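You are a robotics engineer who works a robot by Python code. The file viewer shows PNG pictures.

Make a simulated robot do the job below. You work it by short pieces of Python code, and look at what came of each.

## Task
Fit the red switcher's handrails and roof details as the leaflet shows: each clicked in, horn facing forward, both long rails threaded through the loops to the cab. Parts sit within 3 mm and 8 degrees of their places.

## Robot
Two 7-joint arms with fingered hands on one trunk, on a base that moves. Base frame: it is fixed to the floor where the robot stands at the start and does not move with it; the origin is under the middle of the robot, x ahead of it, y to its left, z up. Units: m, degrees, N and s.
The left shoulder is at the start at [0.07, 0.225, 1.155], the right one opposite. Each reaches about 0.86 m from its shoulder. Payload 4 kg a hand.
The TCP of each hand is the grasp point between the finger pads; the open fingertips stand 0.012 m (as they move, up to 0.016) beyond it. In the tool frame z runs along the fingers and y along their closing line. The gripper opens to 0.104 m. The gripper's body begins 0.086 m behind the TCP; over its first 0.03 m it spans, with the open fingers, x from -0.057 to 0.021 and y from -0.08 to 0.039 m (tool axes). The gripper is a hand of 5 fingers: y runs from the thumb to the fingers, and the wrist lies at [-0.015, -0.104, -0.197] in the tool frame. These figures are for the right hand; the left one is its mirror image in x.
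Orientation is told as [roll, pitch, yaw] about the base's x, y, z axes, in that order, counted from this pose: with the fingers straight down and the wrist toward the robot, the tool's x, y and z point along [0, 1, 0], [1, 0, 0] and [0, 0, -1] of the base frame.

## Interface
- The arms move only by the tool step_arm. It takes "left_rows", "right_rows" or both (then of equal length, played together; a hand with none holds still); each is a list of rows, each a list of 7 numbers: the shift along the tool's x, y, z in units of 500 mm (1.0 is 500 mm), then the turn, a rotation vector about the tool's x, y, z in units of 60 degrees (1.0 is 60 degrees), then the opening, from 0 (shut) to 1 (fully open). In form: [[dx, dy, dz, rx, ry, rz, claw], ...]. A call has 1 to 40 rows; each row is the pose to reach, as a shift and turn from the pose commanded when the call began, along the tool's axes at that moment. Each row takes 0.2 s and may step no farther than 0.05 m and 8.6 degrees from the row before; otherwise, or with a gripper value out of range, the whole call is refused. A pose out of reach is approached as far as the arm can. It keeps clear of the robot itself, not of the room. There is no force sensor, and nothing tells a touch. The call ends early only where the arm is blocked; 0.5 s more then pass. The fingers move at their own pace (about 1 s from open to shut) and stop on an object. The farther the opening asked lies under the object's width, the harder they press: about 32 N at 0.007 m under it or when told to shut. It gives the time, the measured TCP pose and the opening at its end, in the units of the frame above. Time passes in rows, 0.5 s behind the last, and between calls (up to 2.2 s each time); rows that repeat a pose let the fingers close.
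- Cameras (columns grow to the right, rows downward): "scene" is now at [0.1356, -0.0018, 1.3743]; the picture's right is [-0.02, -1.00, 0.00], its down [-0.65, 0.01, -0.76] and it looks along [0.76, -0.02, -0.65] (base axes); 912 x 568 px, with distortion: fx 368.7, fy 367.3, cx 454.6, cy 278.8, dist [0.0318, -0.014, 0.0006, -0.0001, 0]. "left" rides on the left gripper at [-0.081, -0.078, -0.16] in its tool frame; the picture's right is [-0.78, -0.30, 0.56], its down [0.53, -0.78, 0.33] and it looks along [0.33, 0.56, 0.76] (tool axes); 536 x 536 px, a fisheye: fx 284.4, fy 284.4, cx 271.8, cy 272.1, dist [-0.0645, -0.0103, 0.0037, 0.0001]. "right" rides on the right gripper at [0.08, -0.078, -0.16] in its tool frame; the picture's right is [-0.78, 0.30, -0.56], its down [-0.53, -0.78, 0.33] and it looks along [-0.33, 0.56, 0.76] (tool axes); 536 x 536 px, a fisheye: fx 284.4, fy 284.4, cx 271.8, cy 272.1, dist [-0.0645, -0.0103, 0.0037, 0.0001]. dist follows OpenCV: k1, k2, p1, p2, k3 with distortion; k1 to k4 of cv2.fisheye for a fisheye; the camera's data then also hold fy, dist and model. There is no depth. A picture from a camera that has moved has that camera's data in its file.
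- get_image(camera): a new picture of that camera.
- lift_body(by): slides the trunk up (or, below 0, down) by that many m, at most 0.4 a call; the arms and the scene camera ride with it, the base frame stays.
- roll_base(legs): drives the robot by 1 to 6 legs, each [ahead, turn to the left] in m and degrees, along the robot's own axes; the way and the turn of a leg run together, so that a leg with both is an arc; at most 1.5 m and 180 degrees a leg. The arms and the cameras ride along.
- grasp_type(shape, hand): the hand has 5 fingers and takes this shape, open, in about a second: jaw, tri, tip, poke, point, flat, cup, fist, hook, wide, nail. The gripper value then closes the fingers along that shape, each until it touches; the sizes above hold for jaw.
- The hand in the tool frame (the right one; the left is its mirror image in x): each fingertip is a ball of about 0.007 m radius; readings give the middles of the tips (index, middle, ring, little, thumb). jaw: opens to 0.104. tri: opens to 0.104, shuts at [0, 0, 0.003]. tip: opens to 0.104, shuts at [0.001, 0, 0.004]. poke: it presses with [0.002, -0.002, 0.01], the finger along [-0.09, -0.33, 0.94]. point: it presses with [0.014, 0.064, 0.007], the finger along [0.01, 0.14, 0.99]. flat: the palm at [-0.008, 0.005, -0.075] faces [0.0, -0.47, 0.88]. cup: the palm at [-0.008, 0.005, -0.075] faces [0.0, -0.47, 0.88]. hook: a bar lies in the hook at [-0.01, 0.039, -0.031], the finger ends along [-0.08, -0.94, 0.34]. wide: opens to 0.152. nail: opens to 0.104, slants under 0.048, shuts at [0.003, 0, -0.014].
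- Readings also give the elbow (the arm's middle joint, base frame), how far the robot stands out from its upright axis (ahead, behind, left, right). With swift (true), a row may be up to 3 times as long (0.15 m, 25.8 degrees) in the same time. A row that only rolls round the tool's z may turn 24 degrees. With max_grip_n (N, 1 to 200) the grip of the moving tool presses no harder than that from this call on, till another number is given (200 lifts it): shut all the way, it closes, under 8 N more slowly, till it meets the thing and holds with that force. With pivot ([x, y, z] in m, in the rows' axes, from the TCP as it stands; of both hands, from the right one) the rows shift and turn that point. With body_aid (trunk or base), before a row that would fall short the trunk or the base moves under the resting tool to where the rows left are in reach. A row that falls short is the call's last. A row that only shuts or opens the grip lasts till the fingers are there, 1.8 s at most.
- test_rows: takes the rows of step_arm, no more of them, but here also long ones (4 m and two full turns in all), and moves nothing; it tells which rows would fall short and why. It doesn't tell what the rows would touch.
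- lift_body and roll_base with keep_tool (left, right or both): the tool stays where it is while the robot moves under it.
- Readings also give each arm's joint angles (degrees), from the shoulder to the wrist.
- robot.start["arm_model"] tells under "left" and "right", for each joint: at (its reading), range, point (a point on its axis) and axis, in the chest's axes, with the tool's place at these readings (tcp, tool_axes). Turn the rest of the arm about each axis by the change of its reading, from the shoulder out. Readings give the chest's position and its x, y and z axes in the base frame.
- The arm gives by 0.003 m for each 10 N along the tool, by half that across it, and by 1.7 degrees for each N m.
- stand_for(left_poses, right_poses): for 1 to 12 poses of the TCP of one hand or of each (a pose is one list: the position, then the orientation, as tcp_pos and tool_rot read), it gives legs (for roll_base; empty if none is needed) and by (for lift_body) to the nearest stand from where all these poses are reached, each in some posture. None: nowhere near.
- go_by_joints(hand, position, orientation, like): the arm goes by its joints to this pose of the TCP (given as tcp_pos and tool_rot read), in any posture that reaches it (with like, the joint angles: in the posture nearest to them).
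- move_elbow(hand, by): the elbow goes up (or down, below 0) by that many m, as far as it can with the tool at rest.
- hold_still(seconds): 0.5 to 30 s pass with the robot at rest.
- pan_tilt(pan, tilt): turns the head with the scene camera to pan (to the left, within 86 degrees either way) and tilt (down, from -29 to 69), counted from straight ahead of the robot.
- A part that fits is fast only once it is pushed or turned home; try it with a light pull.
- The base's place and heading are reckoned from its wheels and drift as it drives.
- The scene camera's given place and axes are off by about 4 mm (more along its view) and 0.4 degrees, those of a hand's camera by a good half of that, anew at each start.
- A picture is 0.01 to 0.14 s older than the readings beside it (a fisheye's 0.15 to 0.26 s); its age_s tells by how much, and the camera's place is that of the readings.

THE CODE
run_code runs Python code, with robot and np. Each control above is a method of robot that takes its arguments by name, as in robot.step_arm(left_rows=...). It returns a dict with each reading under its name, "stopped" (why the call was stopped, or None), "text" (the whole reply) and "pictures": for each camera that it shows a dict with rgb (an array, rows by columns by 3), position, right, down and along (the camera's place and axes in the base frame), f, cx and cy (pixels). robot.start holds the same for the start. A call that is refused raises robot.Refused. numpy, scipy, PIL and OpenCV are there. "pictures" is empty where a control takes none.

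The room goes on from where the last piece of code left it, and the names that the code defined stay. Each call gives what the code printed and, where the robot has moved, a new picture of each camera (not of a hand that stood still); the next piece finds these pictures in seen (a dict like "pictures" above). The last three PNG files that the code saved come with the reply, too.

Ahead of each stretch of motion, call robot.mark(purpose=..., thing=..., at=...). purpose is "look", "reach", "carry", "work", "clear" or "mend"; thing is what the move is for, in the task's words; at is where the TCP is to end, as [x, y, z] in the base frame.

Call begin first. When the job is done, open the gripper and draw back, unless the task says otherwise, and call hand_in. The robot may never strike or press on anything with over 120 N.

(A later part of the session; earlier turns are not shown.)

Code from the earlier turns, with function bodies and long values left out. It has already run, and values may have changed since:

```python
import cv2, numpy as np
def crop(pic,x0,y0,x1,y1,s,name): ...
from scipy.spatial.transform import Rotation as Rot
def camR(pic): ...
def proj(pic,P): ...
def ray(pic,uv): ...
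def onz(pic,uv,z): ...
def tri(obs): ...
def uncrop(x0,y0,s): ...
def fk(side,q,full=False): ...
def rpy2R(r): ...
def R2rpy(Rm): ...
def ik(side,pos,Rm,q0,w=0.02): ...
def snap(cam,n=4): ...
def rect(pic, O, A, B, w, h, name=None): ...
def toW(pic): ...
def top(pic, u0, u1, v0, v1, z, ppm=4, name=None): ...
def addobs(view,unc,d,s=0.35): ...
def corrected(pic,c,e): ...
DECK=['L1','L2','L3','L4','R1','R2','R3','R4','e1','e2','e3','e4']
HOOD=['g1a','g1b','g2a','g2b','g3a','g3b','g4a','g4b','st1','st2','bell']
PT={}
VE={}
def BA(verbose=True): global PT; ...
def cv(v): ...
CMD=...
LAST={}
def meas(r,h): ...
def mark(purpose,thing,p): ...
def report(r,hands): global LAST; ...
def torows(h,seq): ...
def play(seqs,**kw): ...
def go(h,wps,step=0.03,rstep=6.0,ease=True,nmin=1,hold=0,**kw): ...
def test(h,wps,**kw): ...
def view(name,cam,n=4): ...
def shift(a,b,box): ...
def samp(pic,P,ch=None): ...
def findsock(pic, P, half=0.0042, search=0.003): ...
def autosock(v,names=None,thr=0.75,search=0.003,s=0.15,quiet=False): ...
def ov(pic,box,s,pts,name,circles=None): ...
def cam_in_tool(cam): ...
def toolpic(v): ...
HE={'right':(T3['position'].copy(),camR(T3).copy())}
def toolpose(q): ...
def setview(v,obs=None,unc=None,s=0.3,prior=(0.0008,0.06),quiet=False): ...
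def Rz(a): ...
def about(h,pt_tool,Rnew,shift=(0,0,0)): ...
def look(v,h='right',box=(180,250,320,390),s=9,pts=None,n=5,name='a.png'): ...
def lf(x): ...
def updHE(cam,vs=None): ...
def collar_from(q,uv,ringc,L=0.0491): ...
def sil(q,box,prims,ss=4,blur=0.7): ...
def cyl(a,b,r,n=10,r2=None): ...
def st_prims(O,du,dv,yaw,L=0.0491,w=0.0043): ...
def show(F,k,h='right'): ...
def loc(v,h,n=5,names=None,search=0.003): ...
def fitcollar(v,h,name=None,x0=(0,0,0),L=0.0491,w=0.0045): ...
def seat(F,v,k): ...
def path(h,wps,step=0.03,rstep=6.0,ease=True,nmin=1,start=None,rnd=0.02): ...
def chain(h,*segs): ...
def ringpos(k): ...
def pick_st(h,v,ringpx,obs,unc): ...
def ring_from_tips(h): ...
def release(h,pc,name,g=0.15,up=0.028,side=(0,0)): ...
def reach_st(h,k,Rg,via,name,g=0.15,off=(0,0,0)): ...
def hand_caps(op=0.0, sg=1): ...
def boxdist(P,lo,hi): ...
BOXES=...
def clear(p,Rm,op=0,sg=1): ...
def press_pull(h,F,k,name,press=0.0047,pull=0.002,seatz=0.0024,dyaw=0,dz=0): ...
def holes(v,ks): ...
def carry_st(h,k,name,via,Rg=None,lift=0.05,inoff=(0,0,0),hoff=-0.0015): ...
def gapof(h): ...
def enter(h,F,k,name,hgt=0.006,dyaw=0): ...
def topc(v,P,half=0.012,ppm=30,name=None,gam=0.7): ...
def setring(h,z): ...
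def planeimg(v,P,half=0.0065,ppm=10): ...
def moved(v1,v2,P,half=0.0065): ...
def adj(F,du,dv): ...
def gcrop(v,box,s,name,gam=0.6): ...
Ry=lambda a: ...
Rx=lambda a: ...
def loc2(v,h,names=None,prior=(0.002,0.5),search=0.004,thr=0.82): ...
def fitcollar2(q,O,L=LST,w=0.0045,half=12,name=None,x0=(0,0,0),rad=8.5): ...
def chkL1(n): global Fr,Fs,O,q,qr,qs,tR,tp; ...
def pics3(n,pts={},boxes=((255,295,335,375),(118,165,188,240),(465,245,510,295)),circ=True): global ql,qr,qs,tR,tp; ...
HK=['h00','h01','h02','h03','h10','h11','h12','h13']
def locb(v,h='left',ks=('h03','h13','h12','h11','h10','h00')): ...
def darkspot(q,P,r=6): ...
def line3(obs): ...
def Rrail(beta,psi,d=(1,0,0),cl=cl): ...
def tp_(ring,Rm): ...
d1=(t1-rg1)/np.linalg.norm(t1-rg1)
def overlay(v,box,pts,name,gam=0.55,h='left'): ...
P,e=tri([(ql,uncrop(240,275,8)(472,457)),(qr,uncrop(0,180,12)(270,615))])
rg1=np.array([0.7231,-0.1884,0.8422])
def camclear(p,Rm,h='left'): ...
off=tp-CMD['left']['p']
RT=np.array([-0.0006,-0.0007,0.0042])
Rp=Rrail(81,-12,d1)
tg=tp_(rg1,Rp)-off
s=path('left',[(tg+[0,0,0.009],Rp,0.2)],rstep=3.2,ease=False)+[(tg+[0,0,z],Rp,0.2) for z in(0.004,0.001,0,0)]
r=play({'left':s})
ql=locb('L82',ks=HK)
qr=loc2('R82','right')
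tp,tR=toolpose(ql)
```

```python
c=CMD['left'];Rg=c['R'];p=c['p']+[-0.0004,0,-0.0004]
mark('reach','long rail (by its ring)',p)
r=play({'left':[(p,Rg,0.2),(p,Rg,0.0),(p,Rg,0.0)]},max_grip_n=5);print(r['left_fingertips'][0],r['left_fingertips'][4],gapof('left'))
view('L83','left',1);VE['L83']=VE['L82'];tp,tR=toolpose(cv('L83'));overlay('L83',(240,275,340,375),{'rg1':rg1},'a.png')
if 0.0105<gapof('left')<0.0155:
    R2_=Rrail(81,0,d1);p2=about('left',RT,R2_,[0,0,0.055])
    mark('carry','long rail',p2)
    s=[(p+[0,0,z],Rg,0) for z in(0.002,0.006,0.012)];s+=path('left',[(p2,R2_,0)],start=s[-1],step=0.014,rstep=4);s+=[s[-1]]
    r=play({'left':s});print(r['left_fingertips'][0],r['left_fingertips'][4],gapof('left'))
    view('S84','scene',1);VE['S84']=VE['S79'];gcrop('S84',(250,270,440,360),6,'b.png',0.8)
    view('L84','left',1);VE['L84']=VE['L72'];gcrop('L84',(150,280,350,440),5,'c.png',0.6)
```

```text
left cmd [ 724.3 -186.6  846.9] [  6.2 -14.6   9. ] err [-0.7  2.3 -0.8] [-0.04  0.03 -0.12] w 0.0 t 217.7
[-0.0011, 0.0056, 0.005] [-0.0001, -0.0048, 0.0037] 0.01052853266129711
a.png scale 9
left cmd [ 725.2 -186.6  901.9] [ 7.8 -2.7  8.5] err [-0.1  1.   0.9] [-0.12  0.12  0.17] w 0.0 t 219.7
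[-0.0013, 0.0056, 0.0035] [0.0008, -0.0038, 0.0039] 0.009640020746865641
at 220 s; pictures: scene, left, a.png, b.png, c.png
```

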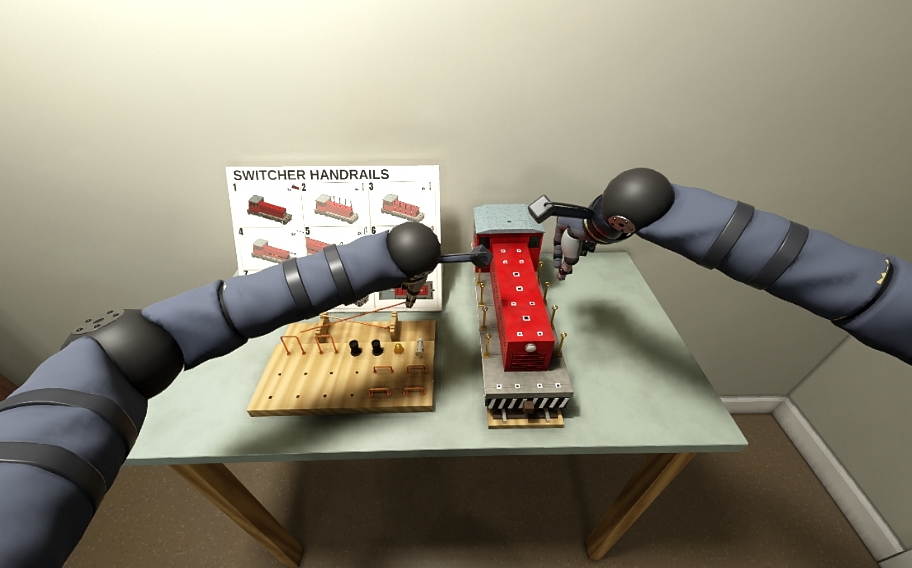

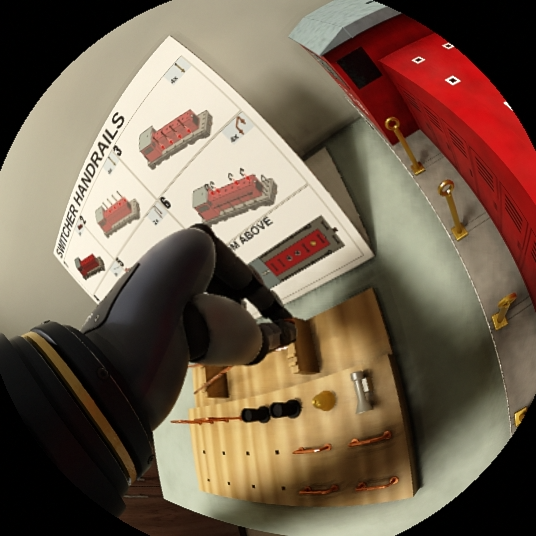

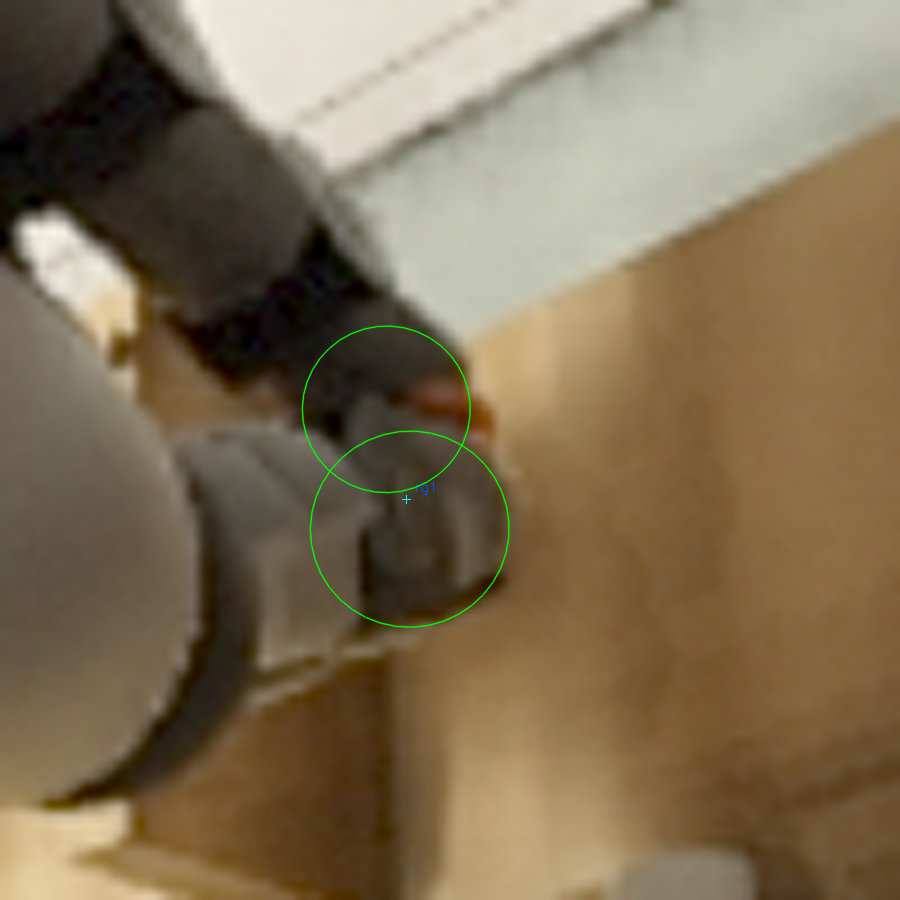

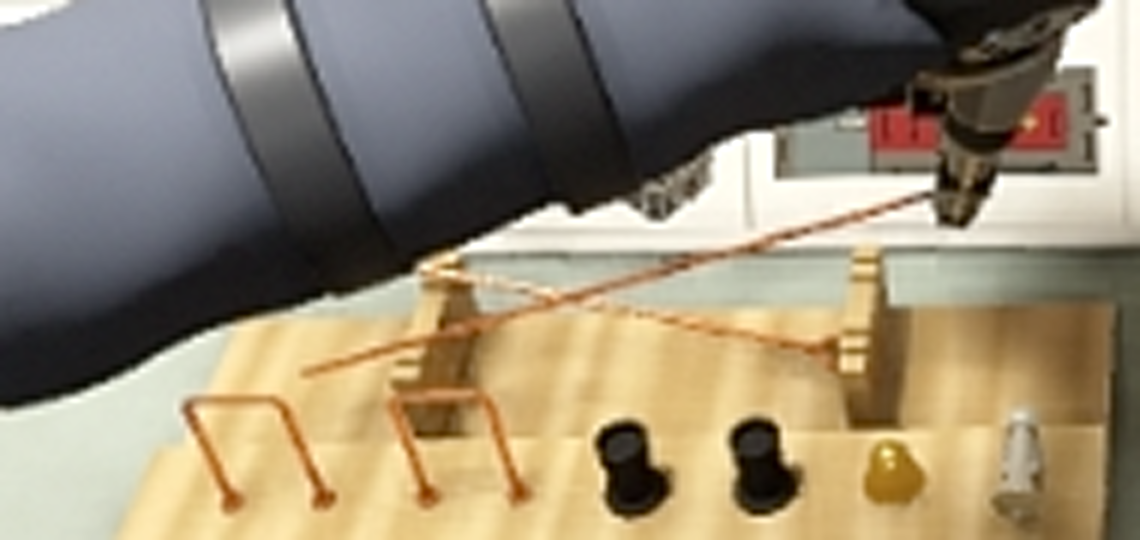

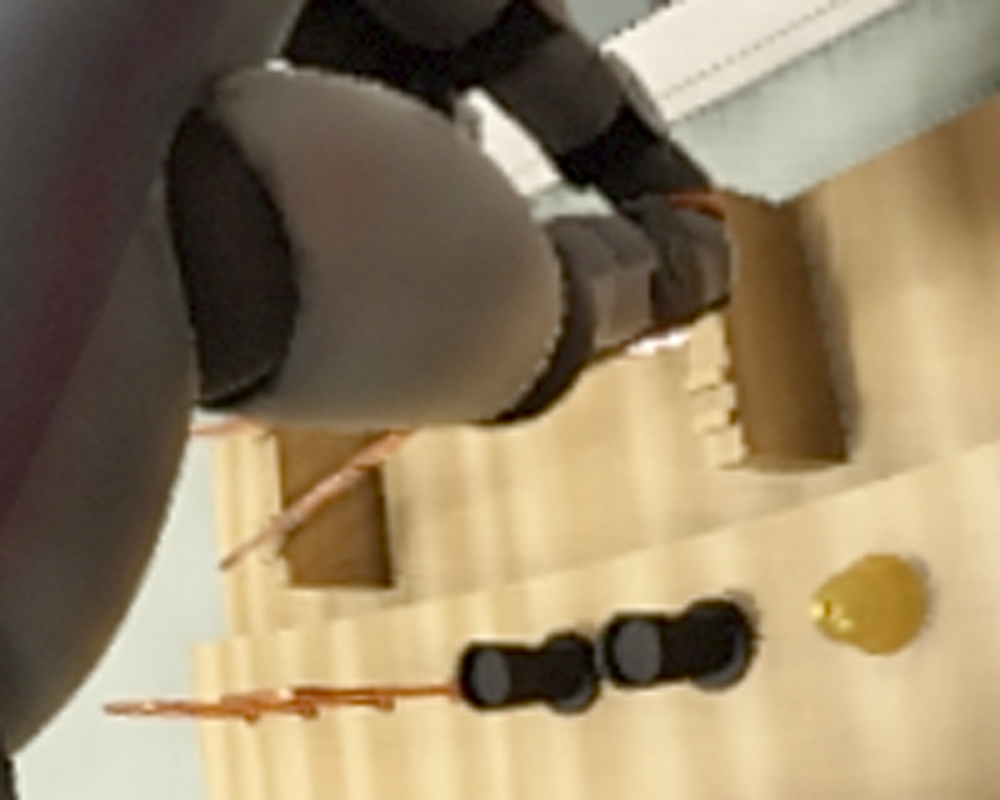

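```python
ql=locb('L84',ks=HK);view('S84','scene',10);autosock('S84',HOOD+DECK[8:],quiet=True,thr=0.82);holes('S84',HK);setview('S84',prior=(0.001,0.06));qs=cv('S84');qr=loc2('R84','right')
tp,tR=toolpose(ql);print('tool-cmd',(tp-CMD['left']['p'])*1000)
gcrop('S84',(290,290,430,345),8,'a.png',0.8);gcrop('L84',(180,300,310,410),8,'b.png',0.6);gcrop('R84',(0,165,70,245),12,'c.png',0.6)
print('table front',onz(qs,[[180,464],[450,455],[746,446]],0.799)*1000,LAST['left_elbow'],LAST['left_joint angles'])
```

```text
h00 [-2.72  1.38] h01 [-2.94  1.73] h02 [-2.89  2.11] h03 [-2.84  2.54] h10 [-2.27  1.02] h11 [-2.29  1.62] h12 [-2.6   1.78] h13 [-2.42  1.98] 
L84 g1a:0.97(3.1,-2.0) g1b:0.95(3.3,-2.4) g2a:0.97(3.4,-2.5) [g2b:0.19] [st1:0.38]
L84 n 11 rms 0.11 [ 0.58 -0.35 -0.6 ] [-0.  -0.4 -4.6]
h00 [-0.06 -0.03] h01 [ 0.2  -0.08] h02 [-0.16  0.11] h03 [-0.06 -0.19] h10 [ 0.04 -0.05] h11 [-0.12  0.1 ] h12 [-0.08 -0.07] h13 [-0.13 -0.06] 
S84 n 20 rms 0.1 [-0.04  0.02 -0.16] [ 0.3  0.3 -0. ]
R84 n 11 rms 0.05 [ 0.03  0.11 -0.02] [ 0.9 -0.  -1.4]
tool-cmd [-0.2763 -1.2969 -4.0752]
table front [[ 487.0047  143.9789  799.    ]
 [ 488.5328 -257.5794  799.    ]
 [ 494.8373 -710.5399  799.    ]] [0.4547, 0.1574, 1.0731] [74.0, 20.4, -78.6, 89.5, 34.8, -90.9, 70.9]
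at 220 s; pictures: a.png, b.png, c.png
```

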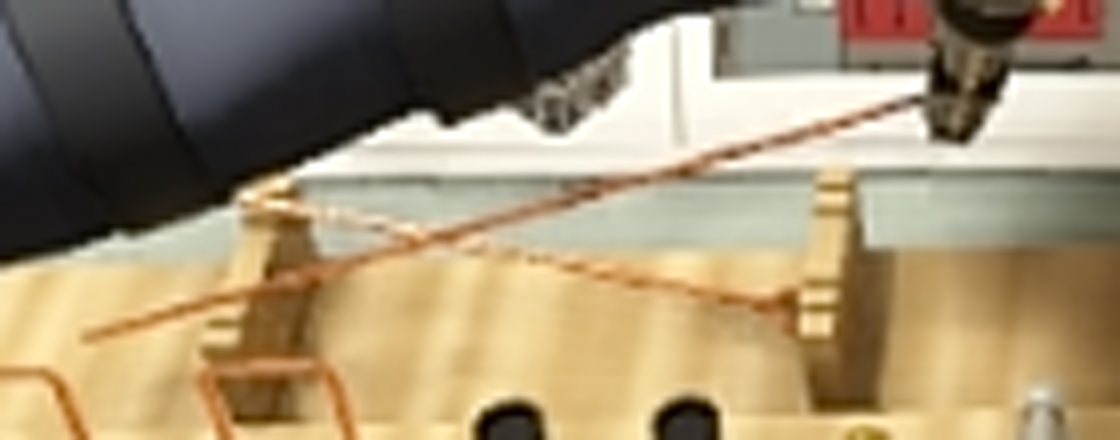

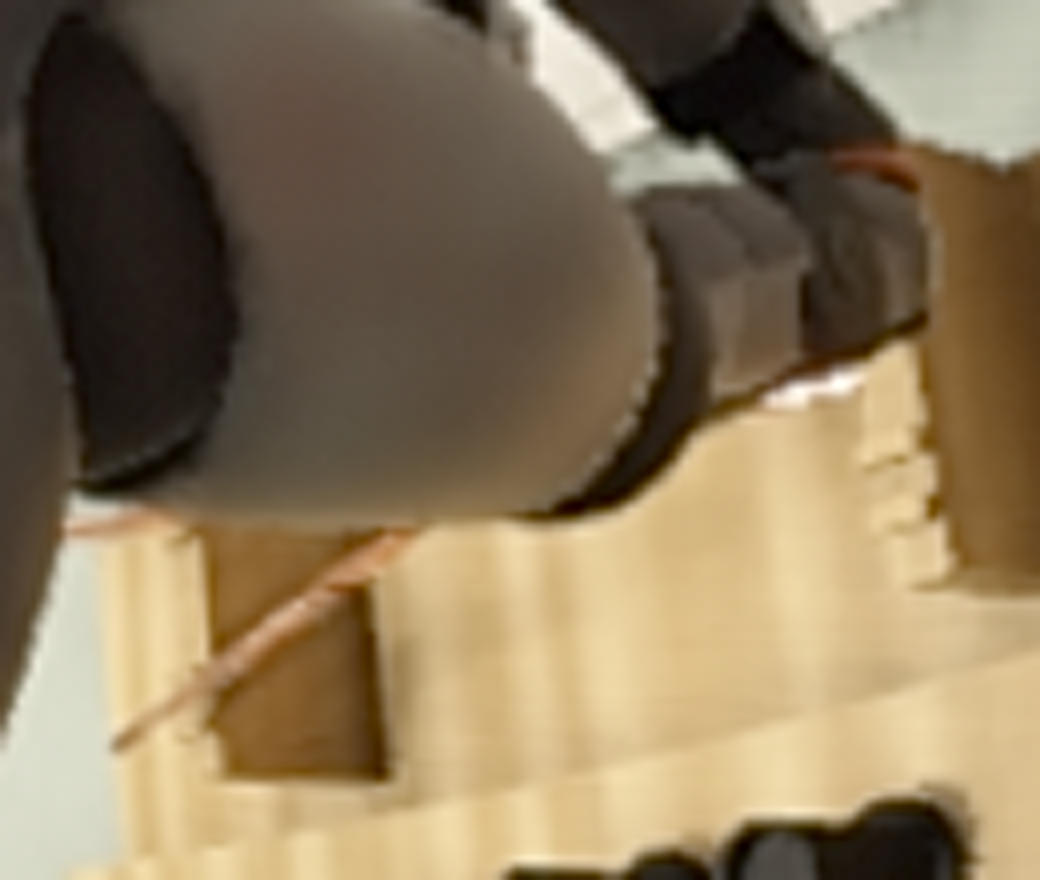

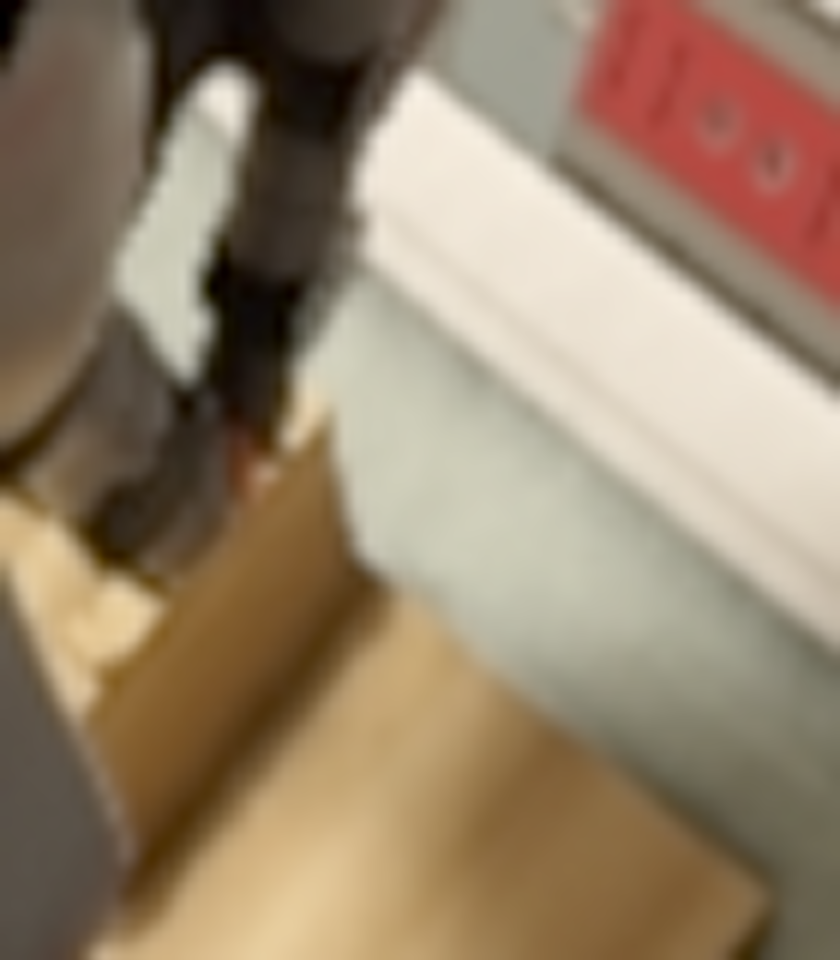

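```python
T1,e=tri([(ql,uncrop(180,300,8)(114,748)),(qs,uncrop(290,290,8)(84,338))]);print('tip',T1*1000,e)
c=CMD['left'];off=np.array([-0.0008,-0.0003,0.0005]);ringW=c['p']+off+c['R']@np.array([-0.0003,0.0009,0.0037]);d=(T1-ringW);print(np.linalg.norm(d)*1000);d/=np.linalg.norm(d)
a=c['R'].T@d;print('dir',d,'in tool',a,'beta',np.degrees(np.arctan2(a[0],a[2])))
print('scene px of pinch',(proj(qs,ringW)[0]-[290,290]+.5)*8-.5)
# hand points for clearance: capsules + wrist + camera
def handpts(p,Rm,h='left'):
    sg=-1 if h=='left' else 1;H=hand_caps(0,sg);P,M=HE[h]
    ex=[((-0.015*sg,-0.104,-0.197),0.046),((-0.018*sg,-0.06,-0.14),0.045),((-0.018*sg,-0.02,-0.10),0.045),(P-0.012*M[:,2],0.02)]
    return p+np.r_[H[:,:3],[e[0] for e in ex]]@Rm.T,np.r_[H[:,3],[e[1] for e in ex]]
ENV=dict(BOXES,table=([0.487,-0.75,0.76],[1.05,0.40,0.799]),deck=([0.530,-0.445,0.8],[0.94,-0.312,0.878]),stL=([0.61,-0.326,0.87],[0.797,-0.313,0.933]),stR=([0.61,-0.444,0.87],[0.797,-0.431,0.933]),
  board=([0.565,-0.235,0.8],[0.79,0.065,0.818]),parts=([0.575,-0.22,0.8],[0.765,0.045,0.846]),hoops=([0.67,-0.052,0.8],[0.679,0.044,0.868]))
def envclear(p,Rm,h='left',skip=()):
    P,r=handpts(p,Rm,h);return {k:round(float((boxdist(P,*b)-r).min()*1000)) for k,b in ENV.items() if k not in skip}
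def rodclear(ring,d,skip=()):
    P=ring+np.outer(np.linspace(0,0.227,60),d);o={k:round(float((boxdist(P,*b)-0.0015).min()*1000)) for k,b in ENV.items() if k not in skip}
    o['leaflet']=round(float(np.min(np.where((P[:,1]>-0.26)&(P[:,1]<0.175),(0.79+(P[:,2]-0.8)*0.566-P[:,0])*0.87,1)))*1000);return o
RT=np.array([-0.0003,0.0009,0.0037]);cl=np.array([-0.0021,0.0094,-0.0004]);cl/=np.linalg.norm(cl);print('closing',cl,'rod.cl',a@cl)
cl=cl-a*(a@cl);cl/=np.linalg.norm(cl)
sup=np.array([0.7175,-0.003,0.8392])
for zr,beta in((0.90,63),(0.93,58),(0.95,55)):
    L=0.192;ring=np.array([0.722,sup[1]-np.sqrt(L*L-(zr-sup[2])**2),zr]);dd=(sup-ring)/np.linalg.norm(sup-ring)
    for psi in(-50,-65,-80):
        Rm=Rrail(beta,psi,dd,cl);p=ring-Rm@RT;e=envclear(p,Rm);print(zr,beta,psi,(ring*1000).round(),((p+Rm@[0.015,-0.104,-0.197])*1000).round(),sorted(e.items(),key=lambda x:x[1])[:3],'tip z',round((ring+dd*0.227)[2]*1000))
```

```text
tip [715.3859  27.5724 830.0805] [array([0.2, 0.1]), array([-0.1, -0.1])]
225.08767233299284
dir [-0.0445  0.9513 -0.3052] in tool [0.8966 0.0823 0.4352] beta 64.10841669431831
scene px of pinch [957.3925  85.5505]
closing [-0.2178  0.9751 -0.0415] rod.cl -0.13312609524969488
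0.9 63 -50 [ 722. -185.  900.] [ 516. -262.  957.] [('hood', -6), ('stL', 15), ('parts', 42)] tip z 828
0.9 63 -65 [ 722. -185.  900.] [ 516. -280.  905.] [('hood', -20), ('deck', -1), ('stL', 6)] tip z 828
0.9 63 -80 [ 722. -185.  900.] [ 529. -296.  855.] [('deck', -30), ('hood', -20), ('parts', 1)] tip z 828
0.93 58 -50 [ 722. -172.  930.] [ 523. -255. 1001.] [('hood', 45), ('stL', 59), ('parts', 72)] tip z 823
0.93 58 -65 [ 722. -172.  930.] [ 524. -280.  955.] [('hood', 13), ('stL', 32), ('deck', 37)] tip z 823
0.93 58 -80 [ 722. -172.  930.] [ 538. -304.  910.] [('hood', -14), ('deck', -13), ('stL', 14)] tip z 823
0.95 55 -50 [ 722. -160.  950.] [ 527. -243. 1032.] [('hood', 83), ('parts', 92), ('stL', 93)] tip z 819
0.95 55 -65 [ 722. -160.  950.] [ 529. -273.  990.] [('hood', 50), ('stL', 60), ('deck', 73)] tip z 819
0.95 55 -80 [ 722. -160.  950.] [ 544. -301.  949.] [('hood', 11), ('stL', 23), ('deck', 26)] tip z 819
at 220 s; pictures: none, as the robot has not moved
```

```python
cl=np.array([-0.11,0.993,0.02]);cl-=a*(a@cl);cl/=np.linalg.norm(cl);print(cl)
def dirv(yaw,gam): return np.array([np.cos(np.radians(gam))*np.cos(np.radians(yaw)),np.cos(np.radians(gam))*np.sin(np.radians(yaw)),-np.sin(np.radians(gam))])
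def railpose(ring,d,beta,psi):
    Rm=Rrail(beta,psi,d,cl);return (np.array(ring)-off-Rm@RT,Rm,0)
psi0=min(np.arange(-20,20,0.25),key=lambda x:Rot.from_matrix(Rrail(64.1,x,d,cl)@c['R'].T).magnitude());print('psi0',psi0,np.degrees(Rot.from_matrix(Rrail(64.1,psi0,d,cl)@c['R'].T).magnitude()))
sup=ringW+d*0.193;print(sup)
def sm(t): return t*t*(3-2*t)
A=[]
n=14
for i in range(1,n+1):
    t=i/n;tz=sm(min(1,t*1.5));tt=0.35*t+0.65*sm(t);L=0.193;zr=ringW[2]+(0.962-ringW[2])*tz
    hd=-d[:2]/np.linalg.norm(d[:2]);ring=np.r_[sup[:2]+hd*np.sqrt(L*L-(zr-sup[2])**2),zr];dd=(sup-ring)/L
    A.append(railpose(ring,dd,64.1-7*tz,psi0+(-82-psi0)*tt))
ringA,dA=ring,dd;print(ringA,dA)
def steps(s,st):
    o=[];prev=st
    for x in s: o.append((round(np.linalg.norm(x[0]-prev[0])*1000),round(np.degrees(Rot.from_matrix(prev[1].T@x[1]).magnitude()),1)));prev=x
    return o
print(steps(A,(c['p'],c['R'])));print([min(envclear(p,Rm).values()) for p,Rm,g in A])
def railpath(keys,n):
    """keys: rows of (ring xyz, yaw, gamma, beta, psi); smooth interpolation"""
    from scipy.interpolate import PchipInterpolator
    K=np.array(keys,float);w=np.r_[0,np.cumsum(np.maximum(np.linalg.norm(np.diff(K[:,:3],axis=0),axis=1)/0.035,np.linalg.norm(np.diff(K[:,3:],axis=0),axis=1)/6))];f=PchipInterpolator(w/w[-1],K)
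    t=np.arange(1,n+1)/n;X=f(0.35*t+0.65*sm(t));return [railpose(x[:3],dirv(x[3],x[4]),x[5],x[6]) for x in X],X
yA=np.degrees(np.arctan2(dA[1],dA[0]));gA=-np.degrees(np.arcsin(dA[2]))
for gam,psi in((12,-82),(5,-82)):
    ringE=np.array([0.604,-0.4375,0.9267])-dirv(0,gam)*0.2265
    B,X=railpath([[*ringA,yA,gA,57,-82],[0.70,-0.17,1.0,yA-2,20,57,-82],[0.56,-0.26,1.02,70,10,57,-82],[0.43,-0.37,1.02,28,8,57,-82],[0.385,-0.43,1.0,3,9,57,-82],[*ringE,0,gam,57,psi]],28)
    print(steps(B,A[-1]));print([min(envclear(p,Rm).values()) for p,Rm,g in B]);print([min(rodclear(x[:3],dirv(x[3],x[4])).values()) for x in X])
    print(robot.test_rows(left_rows=torows('left',A[1::2]+B))['text'][:600])
```

```text
[-0.1027  0.9944  0.0236]
psi0 -0.5 0.34169540891266187
[ 0.7168 -0.003   0.8399]
[ 0.7238 -0.1522  0.962 ] [-0.0362  0.7735 -0.6328]
[(2, np.float64(2.7)), (6, np.float64(4.3)), (8, np.float64(5.6)), (10, np.float64(6.6)), (11, np.float64(7.4)), (11, np.float64(7.9)), (10, np.float64(8.0)), (8, np.float64(7.9)), (4, np.float64(7.5)), (0, np.float64(7.0)), (0, np.float64(6.3)), (0, np.float64(5.4)), (0, np.float64(4.2)), (0, np.float64(2.8))]
[47, 52, 59, 68, 77, 87, 95, 101, 93, 71, 51, 34, 21, 13]
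[(4, np.float64(2.2)), (6, np.float64(2.9)), (7, np.float64(3.3)), (9, np.float64(3.6)), (10, np.float64(3.6)), (11, np.float64(3.1)), (14, np.float64(2.6)), (24, np.float64(3.3)), (32, np.float64(4.2)), (37, np.float64(4.8)), (36, np.float64(5.1)), (30, np.float64(4.9)), (26, np.float64(5.0)), (25, np.float64(5.4)), (24, np.float64(5.7)), (23, np.float64(5.8)), (21, np.float64(5.8)), (20, np.float64(5.7)), (18, np.float64(5.4)), (17, np.float64(5.1)), (16, np.float64(5.1)), (15, np.float64(4.8)), (13, np.float64(4.3)), (11, np.float64(3.7)), (9, np.float64(2.9)), (8, np.float64(2.2)), (13, np.float64(2.1)), (12, np.float64(1.8))]
[13, 13, 14, 17, 21, 27, 24, 26, 49, 80, 87, 91, 92, 95, 103, 113, 126, 139, 151, 161, 170, 174, 177, 179, 179, 178, 172, 166]
[-2, -2, 15, 31, 40, 53, 64, 76, 89, 101, 111, 108, 104, 106, 108, 106, 100, 89, 75, 59, 45, 32, 27, 22, 16, 13, 10, 4]
left hand would fall short: row 23, 24, 25, 26, 27, 28, 29, 30, 31, 32, 33, 34, 35 (row 23: the arm would meet the robot's body; short by 0.011 m and 3.0 degrees; another posture of the arm reaches the last pose; with body_aid the robot looks for a place from which the rows are in reach)
left fingertips at the last pose, as now bent (base frame): [[0.464, -0.352, 0.979], [0.427, -0.302, 0.98], [0.432, -0.286, 0.977], [0.437, -0.274, 0.975], [0.461, -0.351, 0.969]]
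[(5, np.float64(2.3)), (6, np.float64(3.0)), (8, np.float64(3.5)), (9, np.float64(3.7)), (10, np.float64(3.6)), (11, np.float64(3.1)), (16, np.float64(2.8)), (26, np.float64(3.6)), (34, np.float64(4.5)), (38, np.float64(5.1)), (36, np.float64(5.2)), (29, np.float64(5.0)), (27, np.float64(5.3)), (26, np.float64(5.7)), (24, np.float64(6.0)), (23, np.float64(6.1)), (21, np.float64(6.1)), (20, np.float64(5.9)), (18, np.float64(5.5)), (18, np.float64(5.8)), (17, np.float64(5.8)), (15, np.float64(5.2)), (13, np.float64(4.1)), (10, np.float64(2.8)), (10, np.float64(1.6)), (17, np.float64(1.7)), (17, np.float64(1.5)), (14, np.float64(1.1))]
[13, 13, 14, 17, 22, 26, 23, 29, 58, 83, 88, 91, 93, 98, 107, 119, 133, 146, 158, 168, 173, 176, 178, 179, 176, 169, 162, 157]
[-2, -2, 16, 32, 42, 55, 66, 79, 92, 104, 112, 106, 104, 107, 108, 104, 94, 80, 64, 47, 31, 25, 20, 14, 13, 14, 4, 4]
left hand would fall short: row 23, 24, 25, 26, 27, 28, 29, 30, 31, 32, 33, 34, 35 (row 23: the arm would meet the robot's body; short by 0.022 m and 6.0 degrees; another posture of the arm reaches the last pose; with body_aid the robot looks for a place from which the rows are in reach)
left fingertips at the last pose, as now bent (base frame): [[0.459, -0.353, 0.951], [0.423, -0.303, 0.95], [0.428, -0.286, 0.947], [0.433, -0.274, 0.946], [0.458, -0.352, 0.941]]
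at 220 s; pictures: scene
```

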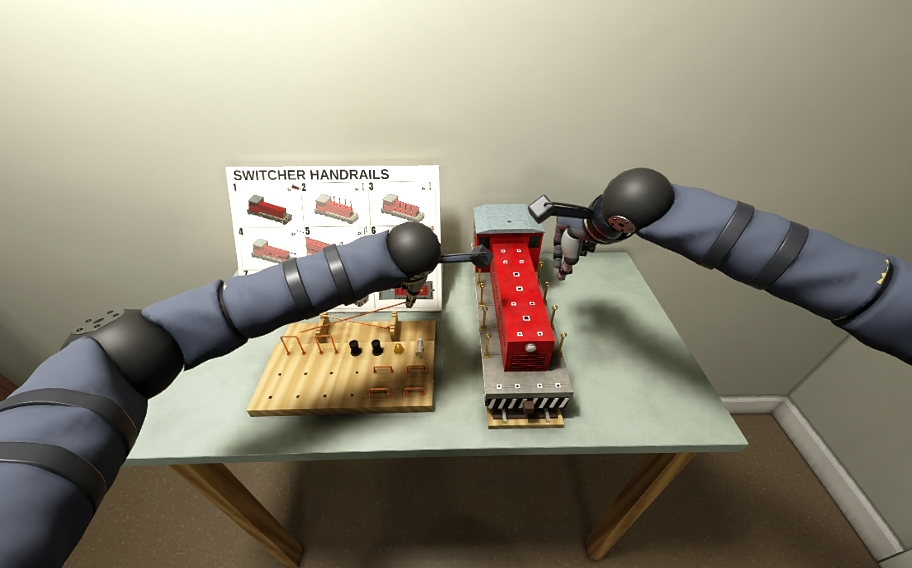

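```python
def planA(beta,psiE=-82,zr1=0.962,n=14):
    A=[]
    for i in range(1,n+1):
        t=i/n;tz=sm(min(1,t*1.3));tt=0.35*t+0.65*sm(t);L=0.193;zr=ringW[2]+(zr1-ringW[2])*tz
        hd=-d[:2]/np.linalg.norm(d[:2]);ring=np.r_[sup[:2]+hd*np.sqrt(L*L-(zr-sup[2])**2),zr];dd=(sup-ring)/L
        A.append(railpose(ring,dd,64.1+(beta-64.1)*sm(min(1,t*1.6)),psi0+(psiE-psi0)*tt))
    return A,ring,dd
for side,v in(('R',-0.4375),('L',-0.3195)):
  for beta in(72,80,88,96):
    A,ringA,dA=planA(beta,zr1=0.945);yA=np.degrees(np.arctan2(dA[1],dA[0]));gA=-np.degrees(np.arcsin(dA[2]))
    gam=8;ringE=np.array([0.604,v,0.9267])-dirv(0,gam)*0.2265
    keys=[[*ringA,yA,gA,beta,-82],[0.70,-0.18,0.99,yA-2,18,beta,-82]]
    keys+=[[0.56,-0.27,1.01,70,9,beta,-82],[0.44,-0.38,1.01,28,7,beta,-82],[0.39,-0.43,0.99,3,7,beta,-82]] if side=='R' else [[0.55,-0.25,0.99,70,9,beta,-82],[0.42,-0.30,0.975,30,8,beta,-82]]
    keys+=[[*ringE,0,gam,beta,-82]]
    B,X=railpath(keys,26)
    print(side,beta,min(min(envclear(p,Rm).values()) for p,Rm,g in A+B),robot.test_rows(left_rows=torows('left',A[1::2]+B))['text'].split('\n')[0][:330])
```

```text
R 72 7 every row is in reach
R 80 23 every row is in reach
R 88 12 every row is in reach
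R 96 1 every row is in reach
L 72 7 every row is in reach
L 80 23 every row is in reach
L 88 12 every row is in reach
L 96 1 every row is in reach
at 220 s; pictures: scene
```

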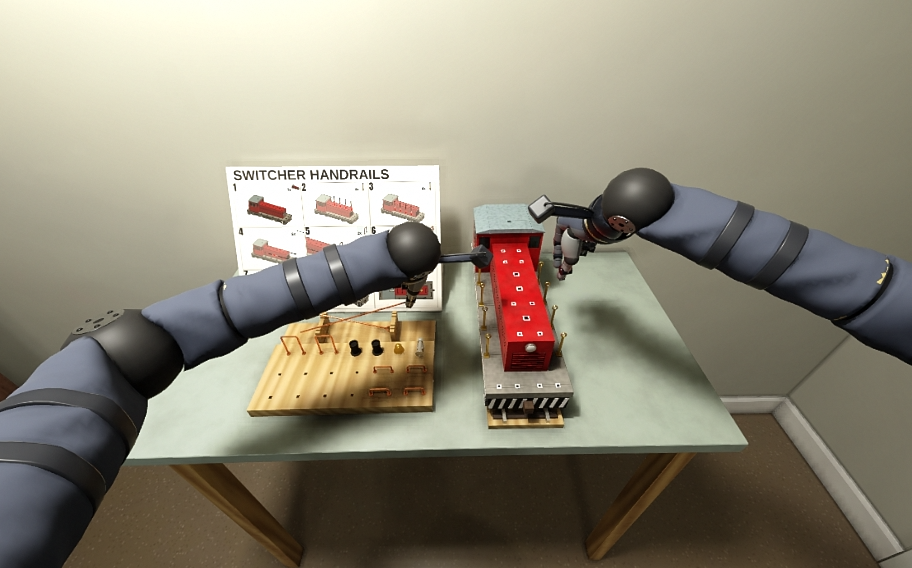

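```python
for side,v in(('R',-0.4375),('L',-0.3195)):
  for beta in(63,66,69):
    A,ringA,dA=planA(beta,psiE=-80,zr1=0.96);yA=np.degrees(np.arctan2(dA[1],dA[0]));gA=-np.degrees(np.arcsin(dA[2]))
    gam=8;ringE=np.array([0.604,v,0.9267])-dirv(0,gam)*0.2265
    keys=[[*ringA,yA,gA,beta,-80],[0.70,-0.18,1.0,yA-2,20,beta,-80]]
    keys+=[[0.56,-0.27,1.01,70,9,beta,-80],[0.44,-0.38,1.01,28,7,beta,-80],[0.39,-0.43,0.99,3,7,beta,-80]] if side=='R' else [[0.55,-0.25,0.99,70,9,beta,-80],[0.42,-0.30,0.975,30,8,beta,-80]]
    keys+=[[*ringE,0,gam,beta,-80]]
    B,X=railpath(keys,26)
    print(side,beta,min(min(envclear(p,Rm).values()) for p,Rm,g in A+B),robot.test_rows(left_rows=torows('left',A[1::2]+B))['text'].split('\n')[0][:330])
```

```text
R 63 27 left hand would fall short: row 24, 25, 26, 27 (row 24: the arm would meet the robot's body; short by 0.009 m and 3.0 degrees; another posture of the arm reaches the last pose; with body_aid the robot looks for a place from which the rows are in reach)
R 66 28 every row is in reach
R 69 30 every row is in reach
L 63 26 every row is in reach
L 66 27 every row is in reach
L 69 29 every row is in reach
at 220 s; pictures: scene
```

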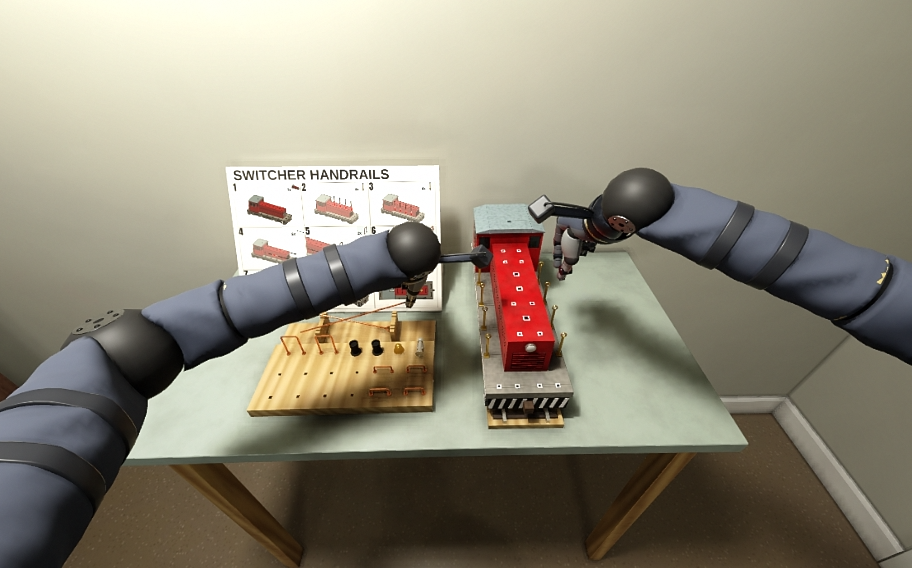

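```python
A,ringA,dA=planA(66,psiE=-82,zr1=0.962,n=15);yA=np.degrees(np.arctan2(dA[1],dA[0]));gA=-np.degrees(np.arcsin(dA[2]))
B,X=railpath([[*ringA,yA,gA,66,-82],[0.718,-0.156,0.985,yA,29,66,-82]],5)
s=A+B+[B[-1]];print(max(x[1] for x in steps(s,(c['p'],c['R']))),min(min(envclear(p,Rm).values()) for p,Rm,g in s))
mark('carry','long rail',s[-1][0])
r=play({'left':s},max_grip_n=7);print(r['left_fingertips'][0],r['left_fingertips'][4],gapof('left'),r['left_elbow'],r['left_joint angles'])
view('S85','scene',1);VE['S85']=VE['S84'];view('L85','left',1)
ring=X[-1][:3];dd=dirv(X[-1][3],X[-1][4])
ov(cv('S85'),(250,230,470,380),5,{'ring':ring,'tip':ring+dd*0.2255},'a.png');ov(cv('L85'),(150,280,350,440),5,{'ring':ring,'tip':ring+dd*0.2255},'b.png');
```

```text
7.7 31
left cmd [ 715.3 -157.3  984.7] [-58.9 -55.9  84.9] err [-0.7  1.1  0.8] [0.19 0.1  0.13] w 0.0 t 224.1
[-0.0018, 0.0072, 0.004] [0.0008, -0.0038, 0.0039] 0.011303539268742334 [0.4116, 0.102, 0.9486] [49.8, 12.7, -77.2, 91.2, -56.7, -111.3, 110.7]
at 224 s; pictures: scene, left, a.png, b.png
```

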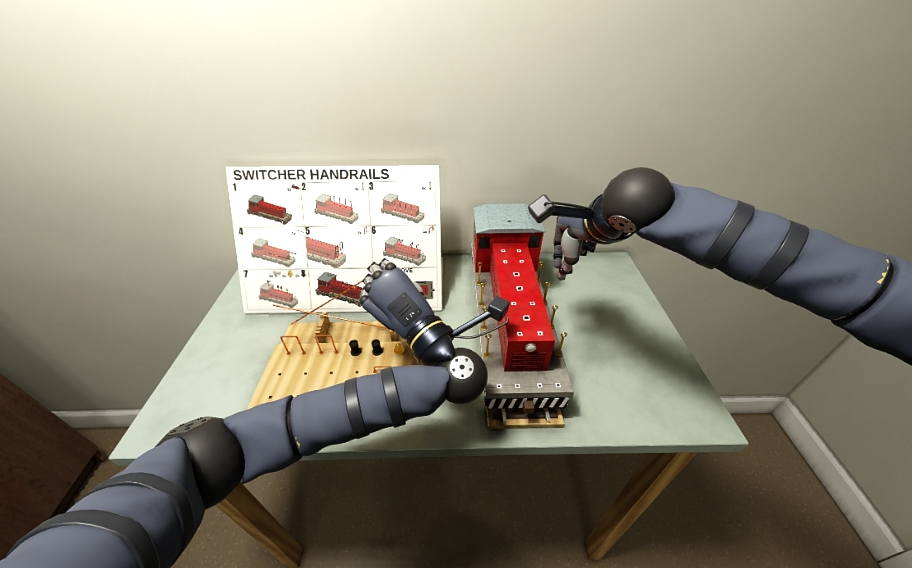

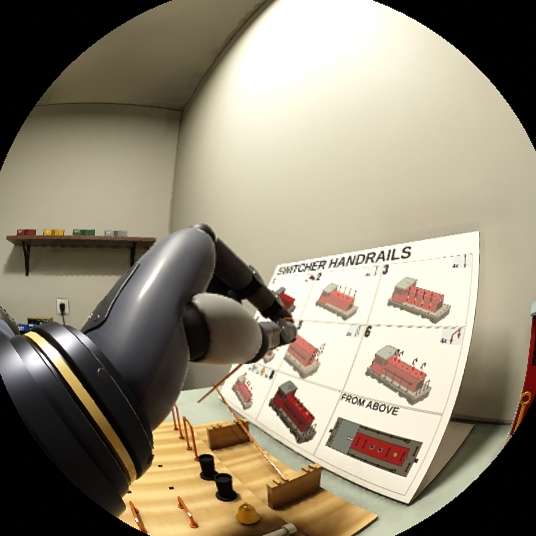

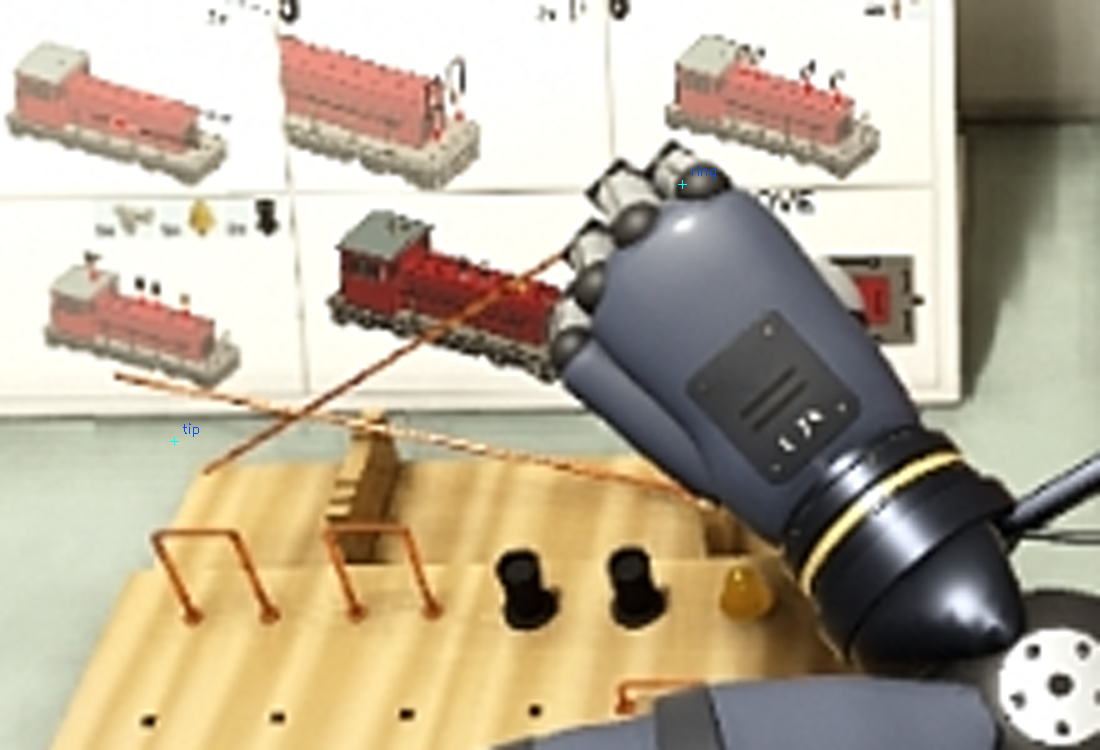

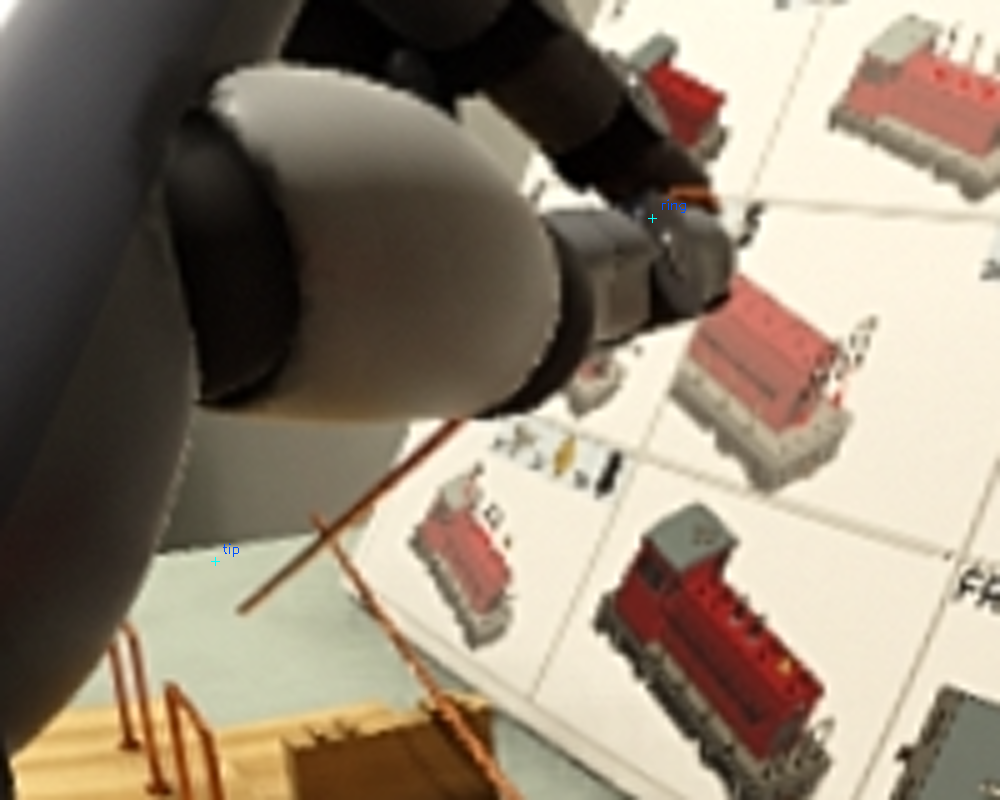

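```python
LR=0.2255
def tip_tool(px,h='left',L=None):
    L=L or LR;P,M=HE[h];q=dict(cv('L84'));q['position']=P;q['right'],q['down'],q['along']=M[:,0],M[:,1],M[:,2]
    dr=ray(q,px)[0];w=P-RT;b=w@dr;t=-b+np.sqrt(b*b-(w@w-L*L));return P+t*dr
TT=tip_tool(uncrop(150,280,5)(240,611));a=(TT-RT)/LR;print('tip in tool',TT*1000,a,'beta',np.degrees(np.arctan2(a[0],a[2])))
c=CMD['left'];print('tip W',(c['p']+off+c['R']@TT)*1000,'scene px',(proj(cv('S85'),c['p']+off+c['R']@TT)[0]-[250,230]+.5)*5-.5)
def Rrod(d,psi,a_=None):
    a_=a if a_ is None else a_;y0=np.array([-0.1,0.995,0.02]);y0=y0-a_*(a_@y0);y0/=np.linalg.norm(y0);T=np.stack([a_,y0,np.cross(a_,y0)],1)
    d=np.array(d,float);d/=np.linalg.norm(d);y=np.cross(d,[0,0,1]);y/=np.linalg.norm(y);Wm=np.stack([d,y,np.cross(d,y)],1)
    return Rot.from_rotvec(d*np.radians(psi)).as_matrix()@Wm@T.T
def rodstate():
    c=CMD['left'];dW=c['R']@a;y=np.degrees(np.arctan2(dW[1],dW[0]));g=-np.degrees(np.arcsin(dW[2]))
    psi=min(np.arange(-120,60,0.1),key=lambda x:Rot.from_matrix(Rrod(dW,x)@c['R'].T).magnitude());return [*(c['p']+off+c['R']@RT),y,g,psi]
def rodpose(x): Rm=Rrod(dirv(x[3],x[4]),x[5]);return (np.array(x[:3])-off-Rm@RT,Rm,0)
def rodpath(keys,n,ease=0.65):
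    from scipy.interpolate import PchipInterpolator
    K=np.array([rodstate()]+keys,float);w=np.r_[0,np.cumsum(np.maximum(np.linalg.norm(np.diff(K[:,:3],axis=0),axis=1)/0.035,np.linalg.norm(np.diff(K[:,3:],axis=0),axis=1)/6))];f=PchipInterpolator(w/w[-1],K)
    t=np.arange(1,n+1)/n;X=f((1-ease)*t+ease*sm(t));return [rodpose(x) for x in X],X
x0=rodstate();print(np.round(x0,3))
v=-0.4375;gam=9;ringE=np.array([0.598,v,0.9275])-dirv(0,gam)*LR
keys=[[0.70,-0.18,1.005,x0[3]-3,22,-82],[0.56,-0.27,1.02,70,11,-82],[0.445,-0.38,1.02,28,8,-82],[0.395,-0.43,1.0,3,8,-82],[*ringE,0,gam,-82]]
B,X=rodpath(keys,27);print(steps(B,(c['p'],c['R'])));print([min(envclear(p,Rm).values()) for p,Rm,g in B]);print([min(rodclear(x[:3],dirv(x[3],x[4])).values()) for x in X])
print(robot.test_rows(left_rows=torows('left',B))['text'][:600])
```

```text
tip in tool [203.8773   6.7877  99.2364] [0.9054 0.0261 0.4237] beta 64.92469591554635
tip W [711.1191  34.3271 864.2585] scene px [204.1135 457.6166]
[  0.718  -0.156   0.985  92.07   32.374 -82.5  ]
[(6, np.float64(2.0)), (8, np.float64(2.6)), (10, np.float64(3.0)), (12, np.float64(2.9)), (15, np.float64(2.7)), (22, np.float64(3.1)), (28, np.float64(3.5)), (32, np.float64(3.9)), (33, np.float64(4.2)), (30, np.float64(4.3)), (25, np.float64(4.4)), (23, np.float64(5.0)), (22, np.float64(5.4)), (21, np.float64(5.8)), (20, np.float64(5.9)), (19, np.float64(5.9)), (18, np.float64(5.7)), (17, np.float64(5.3)), (15, np.float64(5.4)), (14, np.float64(5.5)), (13, np.float64(5.0)), (12, np.float64(4.2)), (11, np.float64(3.2)), (10, np.float64(2.1)), (14, np.float64(1.4)), (16, np.float64(1.0)), (12, np.float64(0.6))]
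[35, 32, 29, 26, 28, 41, 66, 79, 85, 87, 86, 86, 90, 98, 109, 120, 131, 142, 152, 159, 161, 159, 158, 158, 157, 155, 154]
[27, 35, 44, 55, 63, 72, 83, 93, 103, 104, 98, 97, 98, 96, 91, 81, 70, 58, 46, 34, 29, 25, 20, 16, 15, 7, 9]
every row is in reach
left fingertips at the last pose, as now bent (base frame): [[0.456, -0.354, 0.969], [0.428, -0.301, 0.965], [0.437, -0.286, 0.962], [0.443, -0.274, 0.96], [0.455, -0.353, 0.958]]
at 224 s; pictures: scene
```

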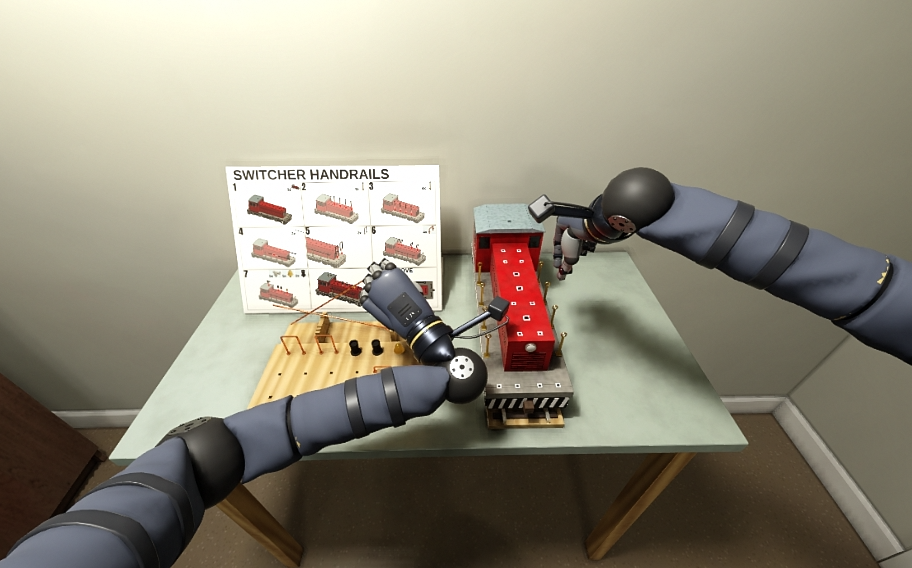

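```python
keys=[[0.70,-0.18,1.005,x0[3]-3,22,-83],[0.56,-0.27,1.03,70,11,-85],[0.445,-0.38,1.03,28,7,-85],[0.395,-0.43,1.01,3,7,-85],[*(ringE+[0,0,0.004]),0,gam,-85]]
B,X=rodpath(keys,28);B+=[B[-1]]*2
pB=np.array([0.665,-0.57,0.912]);sr=path('right',[(np.array([0.70,-0.52,0.965]),rpy2R((20,-3,0)),0.12),(pB,rpy2R((40,-3,0)),0.12)],step=0.018,rstep=4);print(len(sr),[min(envclear(p,Rm,'right').values()) for p,Rm,g in sr])
sr+=[sr[-1]]*(len(B)-len(sr));t=robot.test_rows(left_rows=torows('left',B),right_rows=torows('right',sr))['text'];print(t[:300])
assert t.startswith('every')
mark('carry','long rail (far side)',B[-1][0])
r=play({'left':B,'right':sr});print(r['left_fingertips'][0],r['left_fingertips'][4],gapof('left'),r['left_elbow'],r['left_joint angles'])
LOOP={k:PT[k]+[0,0,0.0495] for k in DECK[:8]}
view('L86','left',1);view('R86','right',1);view('S86','scene',1)
tipW=CMD['left']['p']+off+CMD['left']['R']@TT;pts={'R4':LOOP['R4'],'tip':tipW}
def around(v,P,half,name,pts,gam=0.7):
    qq=dict(cv(v));qq['rgb']=(255*(qq['f32']/255)**gam).astype(np.uint8);c=proj(qq,P)[0].astype(int);H,W_=qq['rgb'].shape[:2]
    x0=int(np.clip(c[0]-half,0,W_-2*half));y0=int(np.clip(c[1]-half,0,H-2*half));sc=max(1,900//(2*half));ov(qq,(x0,y0,x0+2*half,y0+2*half),sc,pts,name);return uncrop(x0,y0,sc)
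ua=around('L86',tipW,45,'a.png',pts);ub=around('R86',tipW,60,'b.png',pts);uc=around('S86',tipW,45,'c.png',pts)
```

```text
13 [30, 33, 38, 47, 58, 71, 78, 85, 93, 101, 108, 107, 103]
every row is in reach
left fingertips at the last pose, as now bent (base frame): [[0.456, -0.354, 0.973], [0.427, -0.302, 0.966], [0.436, -0.286, 0.962], [0.442, -0.274, 0.96], [0.455, -0.353, 0.962]]
right fingertips at the last pose, as now bent (base frame): [[0.777, -0.42, 0.911], [0.767, -0.46
left cmd [ 374.7 -433.7  965.7] [-56.7 -79.4  -8.3] err [-0.6  1.4  1.3] [-0.23 -0.08  0.05] w 0.0 t 230.2
right cmd [ 665. -570.  912.] [40. -3. -0.] err [-0.1  0.5 -0.2] [-0.3  -0.3   0.08] w 0.0117 t 230.2
[-0.002, 0.0059, 0.0048] [0.0001, -0.0047, 0.0037] 0.010861859877571612 [0.3775, 0.12, 0.923] [45.1, 16.9, -111.7, 117.7, -93.4, -61.9, 126.1]
at 230 s; pictures: scene, right, left, a.png, b.png, c.png
```

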